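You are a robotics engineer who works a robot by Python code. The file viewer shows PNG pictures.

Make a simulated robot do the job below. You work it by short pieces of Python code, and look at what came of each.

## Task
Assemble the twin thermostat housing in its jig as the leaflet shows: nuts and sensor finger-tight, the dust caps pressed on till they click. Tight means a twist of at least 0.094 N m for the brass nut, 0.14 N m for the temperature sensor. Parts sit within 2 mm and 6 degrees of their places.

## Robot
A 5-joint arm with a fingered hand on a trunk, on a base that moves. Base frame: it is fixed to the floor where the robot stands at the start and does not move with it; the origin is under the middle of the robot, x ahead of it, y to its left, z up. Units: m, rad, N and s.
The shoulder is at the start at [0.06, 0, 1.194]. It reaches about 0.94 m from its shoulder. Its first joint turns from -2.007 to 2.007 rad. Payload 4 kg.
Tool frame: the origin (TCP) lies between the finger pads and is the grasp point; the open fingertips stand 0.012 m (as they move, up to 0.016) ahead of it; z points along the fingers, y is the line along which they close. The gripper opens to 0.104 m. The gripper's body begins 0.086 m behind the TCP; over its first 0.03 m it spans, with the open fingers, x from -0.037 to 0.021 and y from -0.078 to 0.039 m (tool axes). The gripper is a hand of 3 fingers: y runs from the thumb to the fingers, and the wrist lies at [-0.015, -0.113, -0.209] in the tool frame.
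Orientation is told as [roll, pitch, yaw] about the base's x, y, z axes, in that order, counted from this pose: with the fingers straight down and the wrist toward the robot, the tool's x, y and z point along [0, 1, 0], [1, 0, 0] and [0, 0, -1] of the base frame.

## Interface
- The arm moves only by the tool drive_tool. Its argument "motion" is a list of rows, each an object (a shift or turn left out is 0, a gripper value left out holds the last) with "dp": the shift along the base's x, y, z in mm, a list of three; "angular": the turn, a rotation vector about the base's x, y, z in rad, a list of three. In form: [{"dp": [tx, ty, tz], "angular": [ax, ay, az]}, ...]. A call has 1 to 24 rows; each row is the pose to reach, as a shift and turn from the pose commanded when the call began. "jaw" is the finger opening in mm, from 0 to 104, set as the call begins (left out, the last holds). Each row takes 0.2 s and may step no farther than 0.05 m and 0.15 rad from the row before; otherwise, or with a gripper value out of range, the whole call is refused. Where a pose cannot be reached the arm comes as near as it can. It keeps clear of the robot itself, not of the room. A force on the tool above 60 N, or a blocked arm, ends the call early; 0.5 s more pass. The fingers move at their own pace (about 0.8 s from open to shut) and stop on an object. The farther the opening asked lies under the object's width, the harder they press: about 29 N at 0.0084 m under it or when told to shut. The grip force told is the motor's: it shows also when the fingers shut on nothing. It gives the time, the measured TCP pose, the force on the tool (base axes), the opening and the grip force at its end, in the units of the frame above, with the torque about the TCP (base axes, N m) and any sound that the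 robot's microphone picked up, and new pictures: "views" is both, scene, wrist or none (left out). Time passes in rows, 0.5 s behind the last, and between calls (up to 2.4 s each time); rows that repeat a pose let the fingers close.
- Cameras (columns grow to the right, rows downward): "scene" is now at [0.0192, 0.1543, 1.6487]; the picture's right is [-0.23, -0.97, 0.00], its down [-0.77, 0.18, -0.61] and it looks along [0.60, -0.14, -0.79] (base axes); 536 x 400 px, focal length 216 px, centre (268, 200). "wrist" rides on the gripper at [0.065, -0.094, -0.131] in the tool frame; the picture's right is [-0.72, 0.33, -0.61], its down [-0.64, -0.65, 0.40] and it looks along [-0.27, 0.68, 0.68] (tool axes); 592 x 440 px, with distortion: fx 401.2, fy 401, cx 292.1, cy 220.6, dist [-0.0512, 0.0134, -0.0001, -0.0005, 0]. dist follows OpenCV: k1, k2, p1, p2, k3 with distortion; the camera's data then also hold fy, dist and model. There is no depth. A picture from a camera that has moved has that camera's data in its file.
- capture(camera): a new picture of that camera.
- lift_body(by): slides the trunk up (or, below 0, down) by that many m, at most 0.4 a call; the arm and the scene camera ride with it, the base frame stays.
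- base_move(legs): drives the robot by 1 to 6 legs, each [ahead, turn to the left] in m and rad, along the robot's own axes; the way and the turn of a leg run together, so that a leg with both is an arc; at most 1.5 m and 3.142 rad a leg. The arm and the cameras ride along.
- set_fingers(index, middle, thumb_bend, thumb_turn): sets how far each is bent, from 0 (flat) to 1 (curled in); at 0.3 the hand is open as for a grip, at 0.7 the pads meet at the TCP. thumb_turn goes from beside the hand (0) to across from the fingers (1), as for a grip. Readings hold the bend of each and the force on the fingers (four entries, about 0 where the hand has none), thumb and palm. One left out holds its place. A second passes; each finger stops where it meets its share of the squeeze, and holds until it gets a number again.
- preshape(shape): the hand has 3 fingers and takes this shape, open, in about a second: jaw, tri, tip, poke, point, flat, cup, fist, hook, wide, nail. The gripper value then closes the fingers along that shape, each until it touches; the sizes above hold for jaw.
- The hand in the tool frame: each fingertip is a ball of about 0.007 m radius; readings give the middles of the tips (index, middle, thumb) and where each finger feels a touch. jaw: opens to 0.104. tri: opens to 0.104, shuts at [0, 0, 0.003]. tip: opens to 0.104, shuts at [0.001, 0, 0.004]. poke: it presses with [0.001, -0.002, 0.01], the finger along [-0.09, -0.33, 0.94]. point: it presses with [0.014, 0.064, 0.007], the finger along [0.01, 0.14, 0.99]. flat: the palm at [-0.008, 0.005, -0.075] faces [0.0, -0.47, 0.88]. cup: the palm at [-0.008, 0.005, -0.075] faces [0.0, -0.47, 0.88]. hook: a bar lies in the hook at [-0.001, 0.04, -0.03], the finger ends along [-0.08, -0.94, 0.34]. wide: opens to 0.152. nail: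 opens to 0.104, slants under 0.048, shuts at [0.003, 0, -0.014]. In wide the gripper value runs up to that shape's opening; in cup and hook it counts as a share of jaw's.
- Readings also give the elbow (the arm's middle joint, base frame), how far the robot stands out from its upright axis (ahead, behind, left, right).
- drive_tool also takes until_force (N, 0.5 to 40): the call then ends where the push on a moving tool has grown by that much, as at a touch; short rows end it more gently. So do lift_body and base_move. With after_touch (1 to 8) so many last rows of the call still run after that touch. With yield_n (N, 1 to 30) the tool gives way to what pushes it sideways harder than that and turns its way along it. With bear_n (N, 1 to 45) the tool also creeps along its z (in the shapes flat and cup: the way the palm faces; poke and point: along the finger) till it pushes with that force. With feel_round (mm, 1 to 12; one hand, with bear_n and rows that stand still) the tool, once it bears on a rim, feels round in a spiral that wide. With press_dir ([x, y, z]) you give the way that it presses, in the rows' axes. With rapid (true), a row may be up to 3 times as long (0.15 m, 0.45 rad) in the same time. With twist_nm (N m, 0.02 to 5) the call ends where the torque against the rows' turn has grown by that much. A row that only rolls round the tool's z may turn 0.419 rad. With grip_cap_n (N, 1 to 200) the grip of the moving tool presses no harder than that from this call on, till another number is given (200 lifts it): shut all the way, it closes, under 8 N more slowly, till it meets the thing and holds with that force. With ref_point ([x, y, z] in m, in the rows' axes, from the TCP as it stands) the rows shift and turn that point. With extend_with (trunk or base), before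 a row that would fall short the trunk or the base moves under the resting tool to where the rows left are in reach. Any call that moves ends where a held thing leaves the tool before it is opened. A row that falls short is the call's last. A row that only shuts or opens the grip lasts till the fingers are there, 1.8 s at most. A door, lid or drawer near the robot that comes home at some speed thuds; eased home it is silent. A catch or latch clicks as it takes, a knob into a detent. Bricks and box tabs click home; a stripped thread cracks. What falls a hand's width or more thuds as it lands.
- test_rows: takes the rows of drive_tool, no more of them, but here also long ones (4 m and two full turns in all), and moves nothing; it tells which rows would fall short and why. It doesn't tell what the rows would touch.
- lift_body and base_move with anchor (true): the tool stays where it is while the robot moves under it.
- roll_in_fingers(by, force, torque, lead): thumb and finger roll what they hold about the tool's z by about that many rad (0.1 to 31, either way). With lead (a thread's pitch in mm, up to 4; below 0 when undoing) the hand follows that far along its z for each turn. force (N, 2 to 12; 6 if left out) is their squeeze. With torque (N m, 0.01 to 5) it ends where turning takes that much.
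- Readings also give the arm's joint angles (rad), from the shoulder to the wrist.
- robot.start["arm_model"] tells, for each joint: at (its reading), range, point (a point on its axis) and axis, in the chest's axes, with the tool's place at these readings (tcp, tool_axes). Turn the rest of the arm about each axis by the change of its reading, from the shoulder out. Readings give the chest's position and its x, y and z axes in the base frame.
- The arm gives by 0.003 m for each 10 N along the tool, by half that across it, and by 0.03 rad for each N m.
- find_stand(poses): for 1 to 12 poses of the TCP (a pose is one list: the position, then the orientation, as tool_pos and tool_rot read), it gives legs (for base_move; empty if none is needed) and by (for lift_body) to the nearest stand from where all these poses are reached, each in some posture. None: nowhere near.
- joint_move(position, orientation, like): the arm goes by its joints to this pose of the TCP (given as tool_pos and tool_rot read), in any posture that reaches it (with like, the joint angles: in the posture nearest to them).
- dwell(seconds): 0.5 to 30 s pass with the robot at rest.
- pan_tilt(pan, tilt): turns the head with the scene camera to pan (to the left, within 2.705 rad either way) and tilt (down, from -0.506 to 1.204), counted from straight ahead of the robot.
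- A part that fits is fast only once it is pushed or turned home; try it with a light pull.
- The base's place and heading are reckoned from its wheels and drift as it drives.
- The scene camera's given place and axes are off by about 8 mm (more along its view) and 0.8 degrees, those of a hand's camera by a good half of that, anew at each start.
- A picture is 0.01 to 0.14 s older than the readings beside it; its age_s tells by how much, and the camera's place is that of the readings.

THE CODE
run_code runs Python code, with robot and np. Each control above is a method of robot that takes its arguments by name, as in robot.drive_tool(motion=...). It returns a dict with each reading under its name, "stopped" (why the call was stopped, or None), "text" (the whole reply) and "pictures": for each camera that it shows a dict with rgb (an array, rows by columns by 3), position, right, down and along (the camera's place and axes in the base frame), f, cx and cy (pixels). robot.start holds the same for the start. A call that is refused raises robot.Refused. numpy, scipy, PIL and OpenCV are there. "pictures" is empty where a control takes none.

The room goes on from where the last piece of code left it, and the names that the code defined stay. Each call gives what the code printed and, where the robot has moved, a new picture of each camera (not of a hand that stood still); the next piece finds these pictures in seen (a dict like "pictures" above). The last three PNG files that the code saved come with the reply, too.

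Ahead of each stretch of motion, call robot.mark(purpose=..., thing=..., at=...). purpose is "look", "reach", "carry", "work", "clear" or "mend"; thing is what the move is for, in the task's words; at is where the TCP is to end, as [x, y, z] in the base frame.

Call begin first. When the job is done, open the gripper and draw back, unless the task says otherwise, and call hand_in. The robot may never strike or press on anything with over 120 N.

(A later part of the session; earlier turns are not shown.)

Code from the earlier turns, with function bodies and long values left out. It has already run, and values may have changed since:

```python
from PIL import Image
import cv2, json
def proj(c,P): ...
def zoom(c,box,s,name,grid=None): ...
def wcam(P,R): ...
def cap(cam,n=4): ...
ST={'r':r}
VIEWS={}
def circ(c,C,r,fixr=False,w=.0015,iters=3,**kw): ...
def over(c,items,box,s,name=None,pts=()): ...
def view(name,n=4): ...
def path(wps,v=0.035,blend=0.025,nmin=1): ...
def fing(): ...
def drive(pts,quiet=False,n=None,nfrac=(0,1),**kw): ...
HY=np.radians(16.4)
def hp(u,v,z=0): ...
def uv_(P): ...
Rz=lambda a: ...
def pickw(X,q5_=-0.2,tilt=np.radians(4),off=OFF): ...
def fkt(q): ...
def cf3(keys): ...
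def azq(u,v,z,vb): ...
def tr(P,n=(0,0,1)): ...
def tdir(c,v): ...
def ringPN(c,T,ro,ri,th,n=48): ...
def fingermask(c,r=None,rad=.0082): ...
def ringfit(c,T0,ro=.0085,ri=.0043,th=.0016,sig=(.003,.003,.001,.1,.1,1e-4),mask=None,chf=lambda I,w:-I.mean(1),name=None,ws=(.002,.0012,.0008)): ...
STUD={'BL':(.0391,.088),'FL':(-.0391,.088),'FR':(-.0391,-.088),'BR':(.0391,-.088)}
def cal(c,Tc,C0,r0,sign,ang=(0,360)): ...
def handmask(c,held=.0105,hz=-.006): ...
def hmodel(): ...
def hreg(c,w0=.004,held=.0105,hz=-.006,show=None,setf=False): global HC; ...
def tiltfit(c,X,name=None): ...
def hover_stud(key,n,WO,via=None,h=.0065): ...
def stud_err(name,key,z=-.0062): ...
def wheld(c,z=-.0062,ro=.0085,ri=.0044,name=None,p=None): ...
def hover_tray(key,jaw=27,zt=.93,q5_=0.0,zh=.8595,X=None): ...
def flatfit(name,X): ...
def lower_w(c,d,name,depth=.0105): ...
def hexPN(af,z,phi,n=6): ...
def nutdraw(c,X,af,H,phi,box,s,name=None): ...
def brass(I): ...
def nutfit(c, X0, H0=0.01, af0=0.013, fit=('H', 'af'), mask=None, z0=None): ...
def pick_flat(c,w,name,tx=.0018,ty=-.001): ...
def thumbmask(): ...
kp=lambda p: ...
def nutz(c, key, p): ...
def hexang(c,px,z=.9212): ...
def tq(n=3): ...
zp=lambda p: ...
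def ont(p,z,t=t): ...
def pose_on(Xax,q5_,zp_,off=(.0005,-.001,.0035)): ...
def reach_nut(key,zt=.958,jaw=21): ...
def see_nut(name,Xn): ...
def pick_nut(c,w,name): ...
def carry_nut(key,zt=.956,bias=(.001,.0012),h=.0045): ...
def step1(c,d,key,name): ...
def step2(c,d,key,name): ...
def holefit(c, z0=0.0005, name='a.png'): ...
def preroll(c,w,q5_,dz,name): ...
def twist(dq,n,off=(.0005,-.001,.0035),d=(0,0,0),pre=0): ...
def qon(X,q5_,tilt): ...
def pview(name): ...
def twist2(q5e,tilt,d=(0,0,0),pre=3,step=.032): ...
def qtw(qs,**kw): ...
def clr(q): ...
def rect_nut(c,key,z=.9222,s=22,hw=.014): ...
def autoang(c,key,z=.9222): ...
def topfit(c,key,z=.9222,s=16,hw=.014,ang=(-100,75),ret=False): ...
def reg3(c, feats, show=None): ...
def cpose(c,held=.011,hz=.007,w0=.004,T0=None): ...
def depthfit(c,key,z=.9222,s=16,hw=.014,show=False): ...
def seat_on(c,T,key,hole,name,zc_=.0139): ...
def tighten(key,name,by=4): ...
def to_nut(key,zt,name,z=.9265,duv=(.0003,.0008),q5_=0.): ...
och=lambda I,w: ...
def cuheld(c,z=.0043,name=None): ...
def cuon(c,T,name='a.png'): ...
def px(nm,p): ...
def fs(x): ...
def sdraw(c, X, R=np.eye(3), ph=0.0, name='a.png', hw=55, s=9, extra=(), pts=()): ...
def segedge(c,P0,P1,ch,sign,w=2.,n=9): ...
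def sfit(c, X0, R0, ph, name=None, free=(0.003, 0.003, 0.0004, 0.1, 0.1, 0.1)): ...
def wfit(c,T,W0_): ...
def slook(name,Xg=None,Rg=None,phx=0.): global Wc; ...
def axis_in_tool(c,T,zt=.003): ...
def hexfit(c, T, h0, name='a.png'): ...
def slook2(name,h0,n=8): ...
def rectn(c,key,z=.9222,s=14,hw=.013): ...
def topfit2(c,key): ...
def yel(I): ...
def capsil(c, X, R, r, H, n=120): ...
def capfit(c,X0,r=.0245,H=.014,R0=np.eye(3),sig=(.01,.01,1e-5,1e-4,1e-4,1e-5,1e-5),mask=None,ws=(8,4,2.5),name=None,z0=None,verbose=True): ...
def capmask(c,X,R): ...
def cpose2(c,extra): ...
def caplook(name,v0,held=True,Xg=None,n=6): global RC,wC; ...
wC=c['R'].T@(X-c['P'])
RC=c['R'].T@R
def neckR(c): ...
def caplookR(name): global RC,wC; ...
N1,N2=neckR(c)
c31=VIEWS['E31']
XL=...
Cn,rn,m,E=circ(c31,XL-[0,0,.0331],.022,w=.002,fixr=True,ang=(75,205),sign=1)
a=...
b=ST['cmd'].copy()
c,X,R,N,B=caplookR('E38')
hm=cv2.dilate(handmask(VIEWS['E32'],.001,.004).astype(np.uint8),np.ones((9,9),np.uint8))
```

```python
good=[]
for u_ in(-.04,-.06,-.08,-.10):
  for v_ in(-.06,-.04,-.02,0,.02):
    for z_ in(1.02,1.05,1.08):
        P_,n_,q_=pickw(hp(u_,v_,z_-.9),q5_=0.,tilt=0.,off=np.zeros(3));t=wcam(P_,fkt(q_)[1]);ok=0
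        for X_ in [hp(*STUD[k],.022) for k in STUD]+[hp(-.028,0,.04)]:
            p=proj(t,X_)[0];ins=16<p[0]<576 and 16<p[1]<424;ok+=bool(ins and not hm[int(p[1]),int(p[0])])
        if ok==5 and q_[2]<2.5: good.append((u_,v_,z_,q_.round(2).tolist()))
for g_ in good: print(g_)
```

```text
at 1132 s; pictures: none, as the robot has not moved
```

```python
for u_ in(-.02,-.05,-.08):
  for v_ in(-.05,-.02,.01):
    for z_ in(1.02,1.06):
        P_,n_,q_=pickw(hp(u_,v_,z_-.9),q5_=0.,tilt=0.,off=np.zeros(3));t=wcam(P_,fkt(q_)[1]);o=[]
        for k in STUD:
            p=proj(t,hp(*STUD[k],.022))[0];ins=8<p[0]<584 and 8<p[1]<432;o.append((k,p.round().astype(int).tolist(),int(ins and not hm[int(p[1]),int(p[0])])))
        print(u_,v_,z_,q_.round(2),o)
```

```text
-0.02 -0.05 1.02 [-1.14  0.29  2.3  -0.09  0.  ] [('BL', [5, 151], 0), ('FL', [-99, 270], 0), ('FR', [231, 397], 0), ('BR', [259, 286], 1)]
-0.02 -0.05 1.06 [-1.14  0.19  2.28  0.03  0.  ] [('BL', [-2, 185], 0), ('FL', [-93, 295], 0), ('FR', [202, 403], 1), ('BR', [231, 300], 1)]
-0.02 -0.02 1.02 [-1.21  0.28  2.31 -0.09  0.  ] [('BL', [70, 175], 1), ('FL', [-20, 285], 0), ('FR', [267, 418], 0), ('BR', [294, 310], 1)]
-0.02 -0.02 1.06 [-1.21  0.18  2.29  0.03  0.  ] [('BL', [57, 204], 1), ('FL', [-25, 306], 0), ('FR', [235, 421], 0), ('BR', [264, 322], 1)]
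-0.02 0.01 1.02 [-1.27  0.27  2.32 -0.1   0.  ] [('BL', [125, 201], 1), ('FL', [44, 304], 1), ('FR', [299, 443], 0), ('BR', [325, 337], 0)]
-0.02 0.01 1.06 [-1.27  0.17  2.3   0.03  0.  ] [('BL', [107, 225], 1), ('FL', [32, 321], 1), ('FR', [265, 444], 0), ('BR', [293, 346], 0)]
-0.05 -0.05 1.02 [-1.13  0.23  2.39 -0.12  0.  ] [('BL', [31, 119], 1), ('FL', [-57, 221], 0), ('FR', [243, 349], 0), ('BR', [266, 250], 1)]
-0.05 -0.05 1.06 [-1.13  0.12  2.37  0.01  0.  ] [('BL', [21, 154], 1), ('FL', [-57, 250], 0), ('FR', [214, 359], 1), ('BR', [239, 267], 1)]
-0.05 -0.02 1.02 [-1.19  0.22  2.41 -0.13  0.  ] [('BL', [94, 144], 1), ('FL', [17, 238], 1), ('FR', [279, 371], 0), ('BR', [301, 275], 1)]
-0.05 -0.02 1.06 [-1.19  0.11  2.39  0.    0.  ] [('BL', [79, 174], 1), ('FL', [9, 263], 1), ('FR', [247, 379], 0), ('BR', [272, 290], 1)]
-0.05 0.01 1.02 [-1.26  0.21  2.42 -0.13  0.  ] [('BL', [148, 171], 1), ('FL', [79, 259], 1), ('FR', [310, 397], 0), ('BR', [332, 303], 0)]
-0.05 0.01 1.06 [-1.26  0.1   2.4   0.    0.  ] [('BL', [128, 197], 1), ('FL', [63, 281], 1), ('FR', [277, 402], 0), ('BR', [302, 315], 1)]
-0.08 -0.05 1.02 [-1.11  0.16  2.49 -0.15  0.  ] [('BL', [52, 90], 1), ('FL', [-23, 179], 0), ('FR', [252, 306], 1), ('BR', [272, 218], 1)]
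-0.08 -0.05 1.06 [-1.11  0.04  2.46 -0.01  0.  ] [('BL', [40, 126], 1), ('FL', [-27, 211], 0), ('FR', [224, 320], 1), ('BR', [245, 237], 1)]
-0.08 -0.02 1.02 [-1.18  0.15  2.5  -0.16  0.  ] [('BL', [114, 117], 1), ('FL', [48, 199], 1), ('FR', [288, 329], 1), ('BR', [307, 244], 0)]
-0.08 -0.02 1.06 [-1.18  0.03  2.48 -0.01  0.  ] [('BL', [98, 148], 1), ('FL', [37, 226], 1), ('FR', [257, 340], 0), ('BR', [279, 260], 1)]
-0.08 0.01 1.02 [-1.26  0.15  2.51 -0.16  0.  ] [('BL', [167, 145], 1), ('FL', [107, 222], 1), ('FR', [320, 356], 0), ('BR', [339, 273], 0)]
-0.08 0.01 1.06 [-1.26  0.02  2.49 -0.02  0.  ] [('BL', [147, 172], 1), ('FL', [90, 245], 1), ('FR', [287, 365], 0), ('BR', [309, 286], 1)]
at 1132 s; pictures: none, as the robot has not moved
```

```python
Pe,ne,qe=pickw(hp(-.06,-.026,.15),q5_=0.,tilt=0.,off=np.zeros(3));print(qe)
robot.mark(purpose='clear',thing='dust cap',at=Pe.tolist())
a=ST['cmd'].copy()
pts=[a+[0,0,-.002],a+[0,0,-.002]]+list(path([np.r_[a[:2],1.0],Pe],v=.025,blend=.025))
r=drive(pts,jaw=96,n=ne,nfrac=(.3,1));fing()
c=view('E39',10)
g=dict(c);g['rgb']=255*np.clip(c['rgb']/200,0,1)**.8;zoom(g,(0,110,360,440),3.6,'a.png')
for nm_,v_ in(('left',.0478),('right',-.0442)):
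    print(nm_,end=' ');capfit(c,hp(.0005,v_,.0436),r=.0243,H=.0133,sig=(.004,.004,.003,.1,.1,1e-5,1e-5),mask=fingermask(c,rad=.0095))
print([(k,topfit2(c,k)) for k in STUD])
Image.fromarray(np.hstack([rectn(c,k) for k in STUD])).save('b.png')
```

```text
[-1.177   0.1099  2.4219 -0.0366  0.    ]
t 1134.0 P [0.6263, -0.1433, 1.0489] rot [0.002, 0.0, 0.085] F [-0.1, 0.0, 0.1] T [0.07, -0.03, 0.0] gap 0.097 g 0.0 joints allow a turn about the tool's z of: [0.0, 0.0]
   fused [ 0.6268 -0.1431  1.0496] err [-0.9 -0.1 -0.4]
tips [[0.0064, 0.0548, 0.0043], [-0.0113, 0.0555, 0.0034], [0.0005, -0.0562, 0.0027]] ff [0.1, 0.0, 0.1, 0.1, 0.1, 0.0] {}
left cap top [0.0009 0.048  0.9436] r 0.0243 H 0.0133 axis [ 0.    -0.002  1.   ] 120 med 0.06
right cap top [ 0.0005 -0.0442  0.9434] r 0.0243 H 0.0133 axis [ 0.001 -0.004  1.   ] 120 med 0.05
[('BL', (np.float64(10.0), np.float64(5.92), np.float64(0.175))), ('FL', (np.float64(26.0), np.float64(5.94), np.float64(0.122))), ('FR', (np.float64(53.4), np.float64(6.69), np.float64(0.215))), ('BR', (np.float64(15.2), np.float64(6.44), np.float64(0.151)))]
at 1134 s; pictures: scene, wrist, a.png, b.png
```

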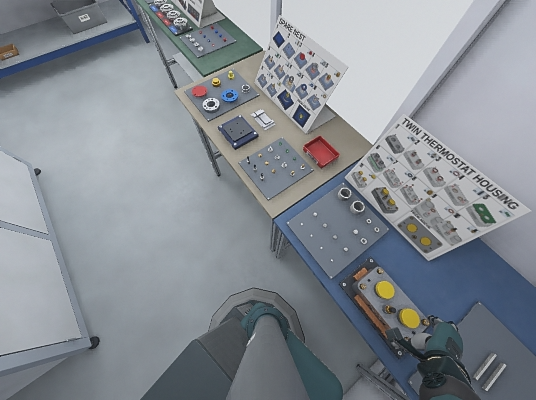

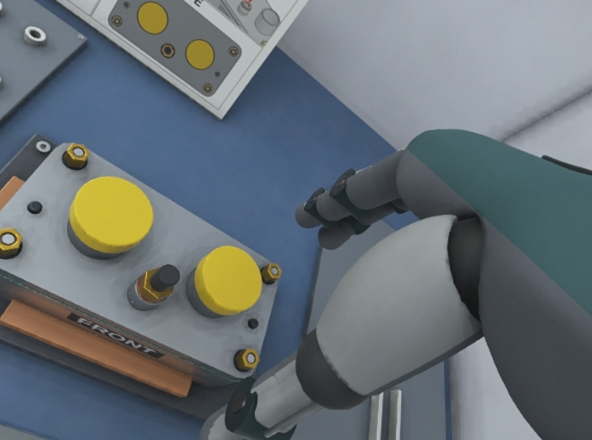

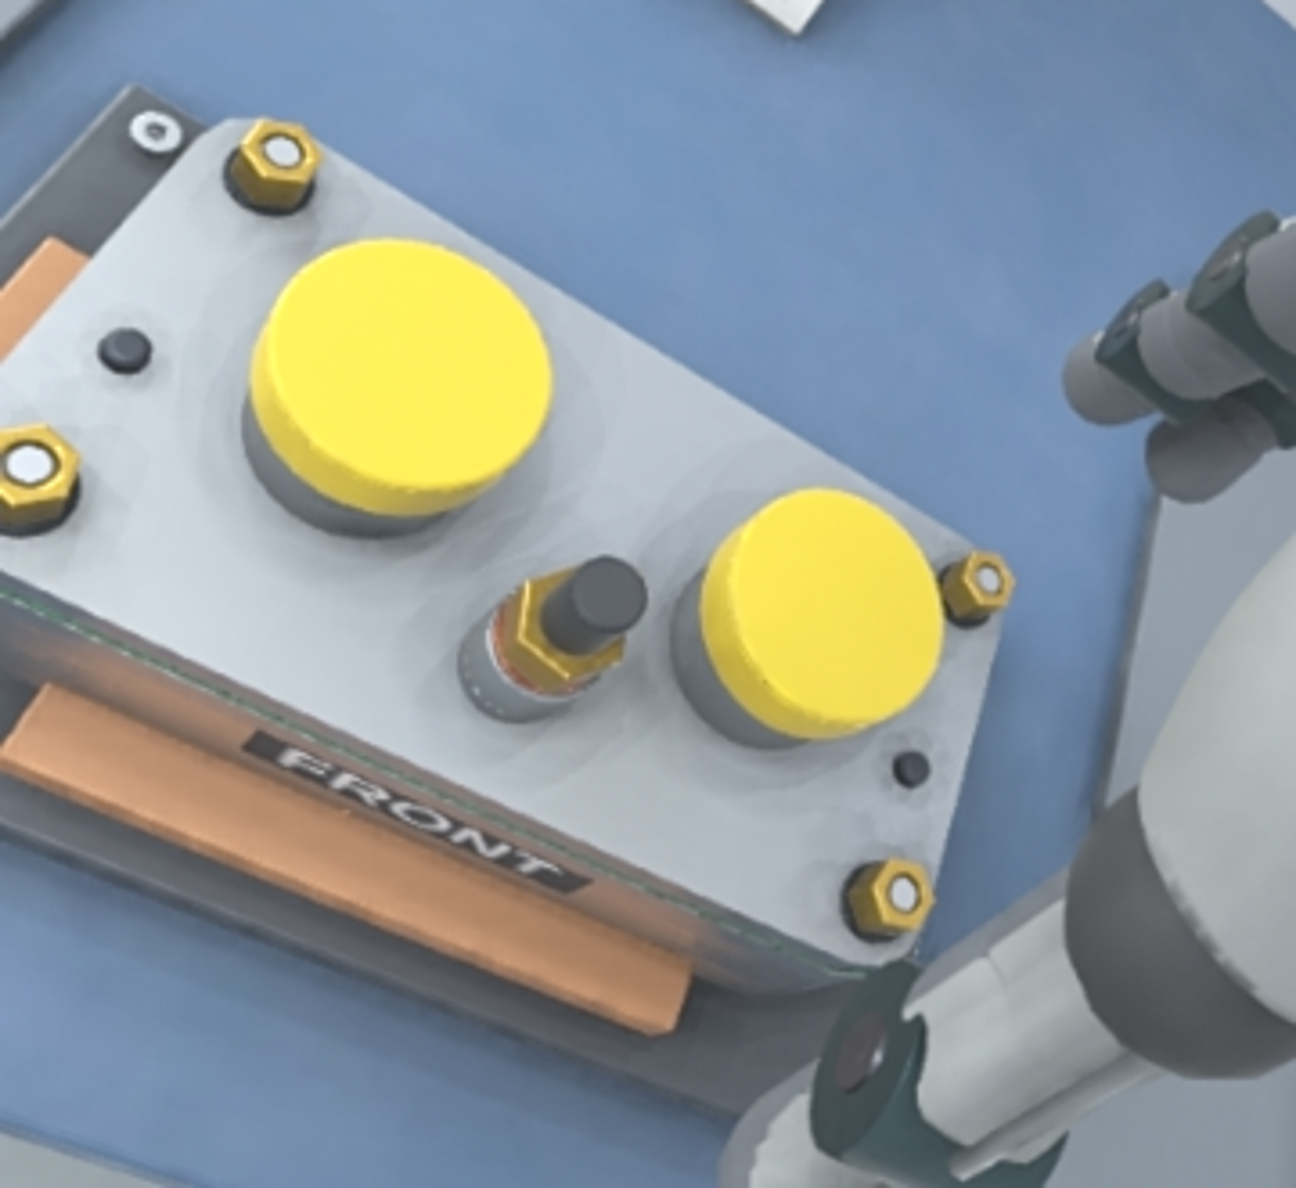

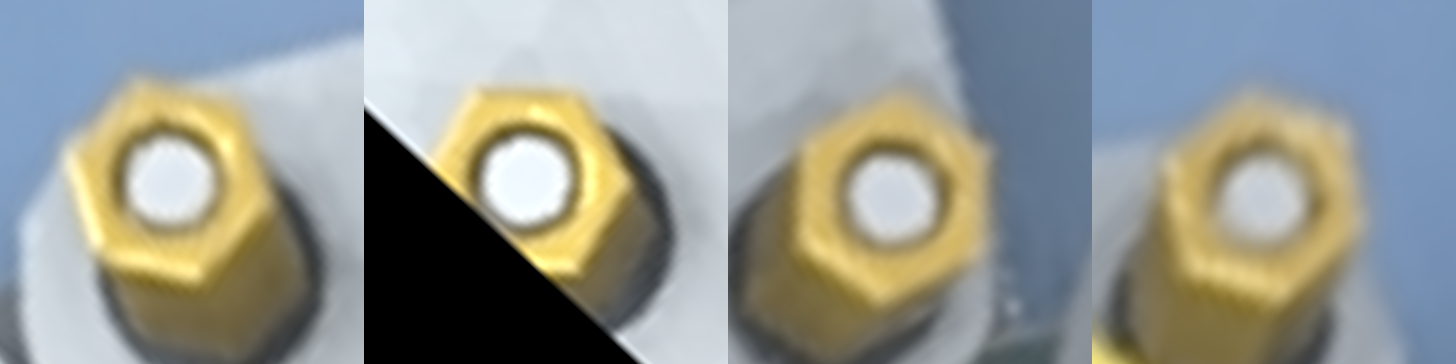

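```python
def rects(c,z=.9401,s=12,hw=.016):
    C=hp(-.0272,.0015,0);n=int(2*hw*1000*s);gx=np.linspace(-hw,hw,n);GX,GY=np.meshgrid(gx,gx)
    P=np.stack([C[0]-GY,C[1]-GX,np.full_like(GX,z)],-1);uv=proj(c,P.reshape(-1,3)).reshape(n,n,2).astype(np.float32)
    I=cv2.remap(c['rgb'].astype(np.float32),uv[...,0],uv[...,1],cv2.INTER_CUBIC);return np.clip(255*np.clip(I/190,0,1)**.75,0,255).astype(np.uint8).copy()
Image.fromarray(np.hstack([rects(VIEWS[n]) for n in('E17','E18','E35','E39')])).save('a.png')
s_=cap('scene',8);zoom(s_,(270,170,536,400),4.5,'b.png')
```

```text
at 1134 s; pictures: a.png, b.png
```

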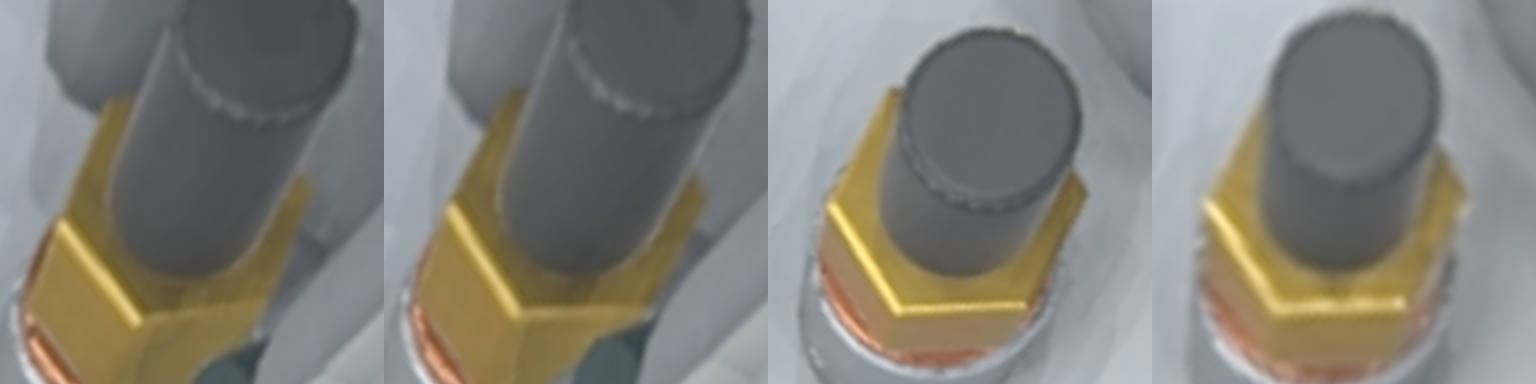

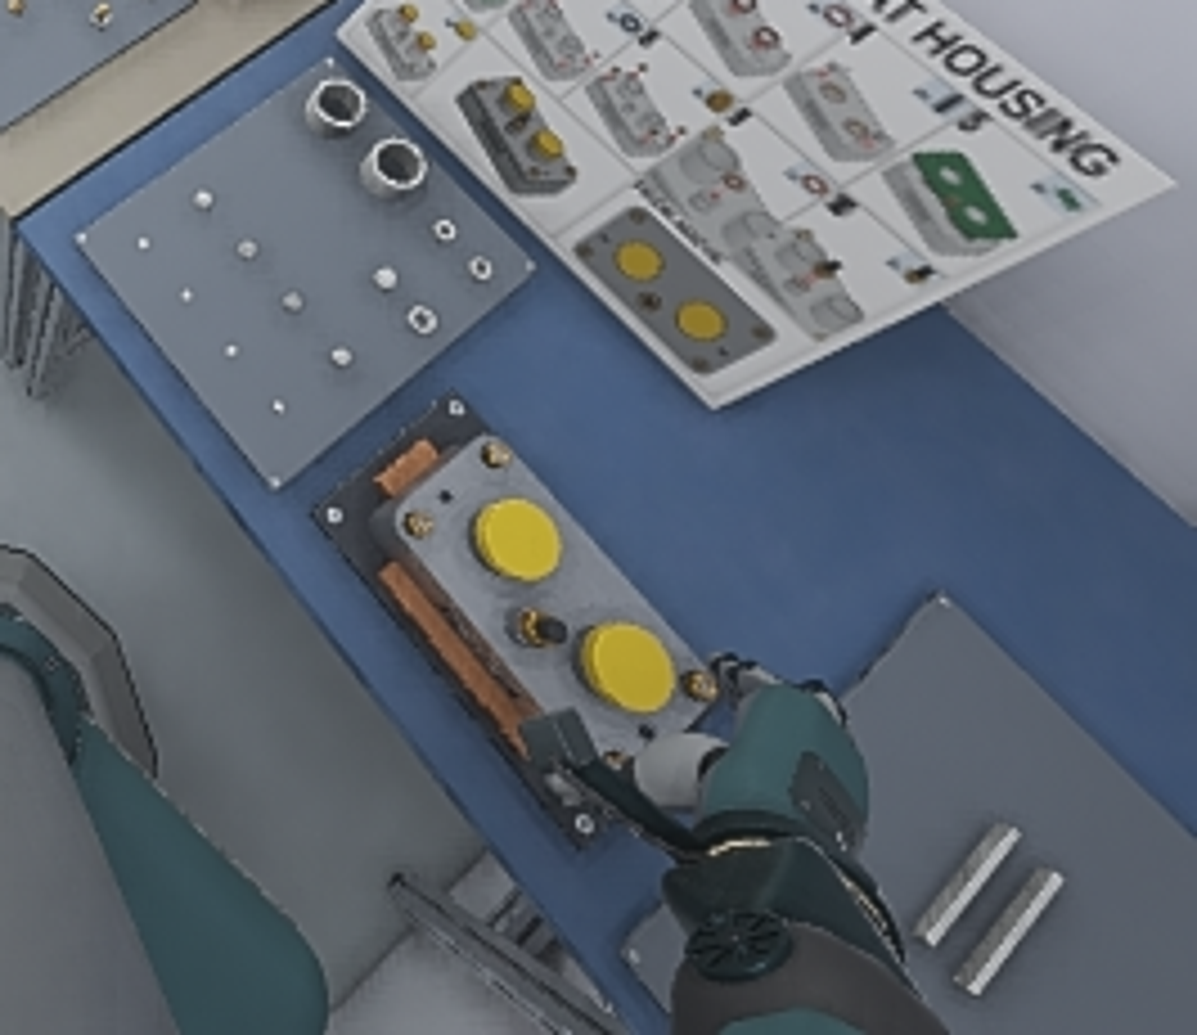

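Request:
hand_in()

```text
Handed in.
```

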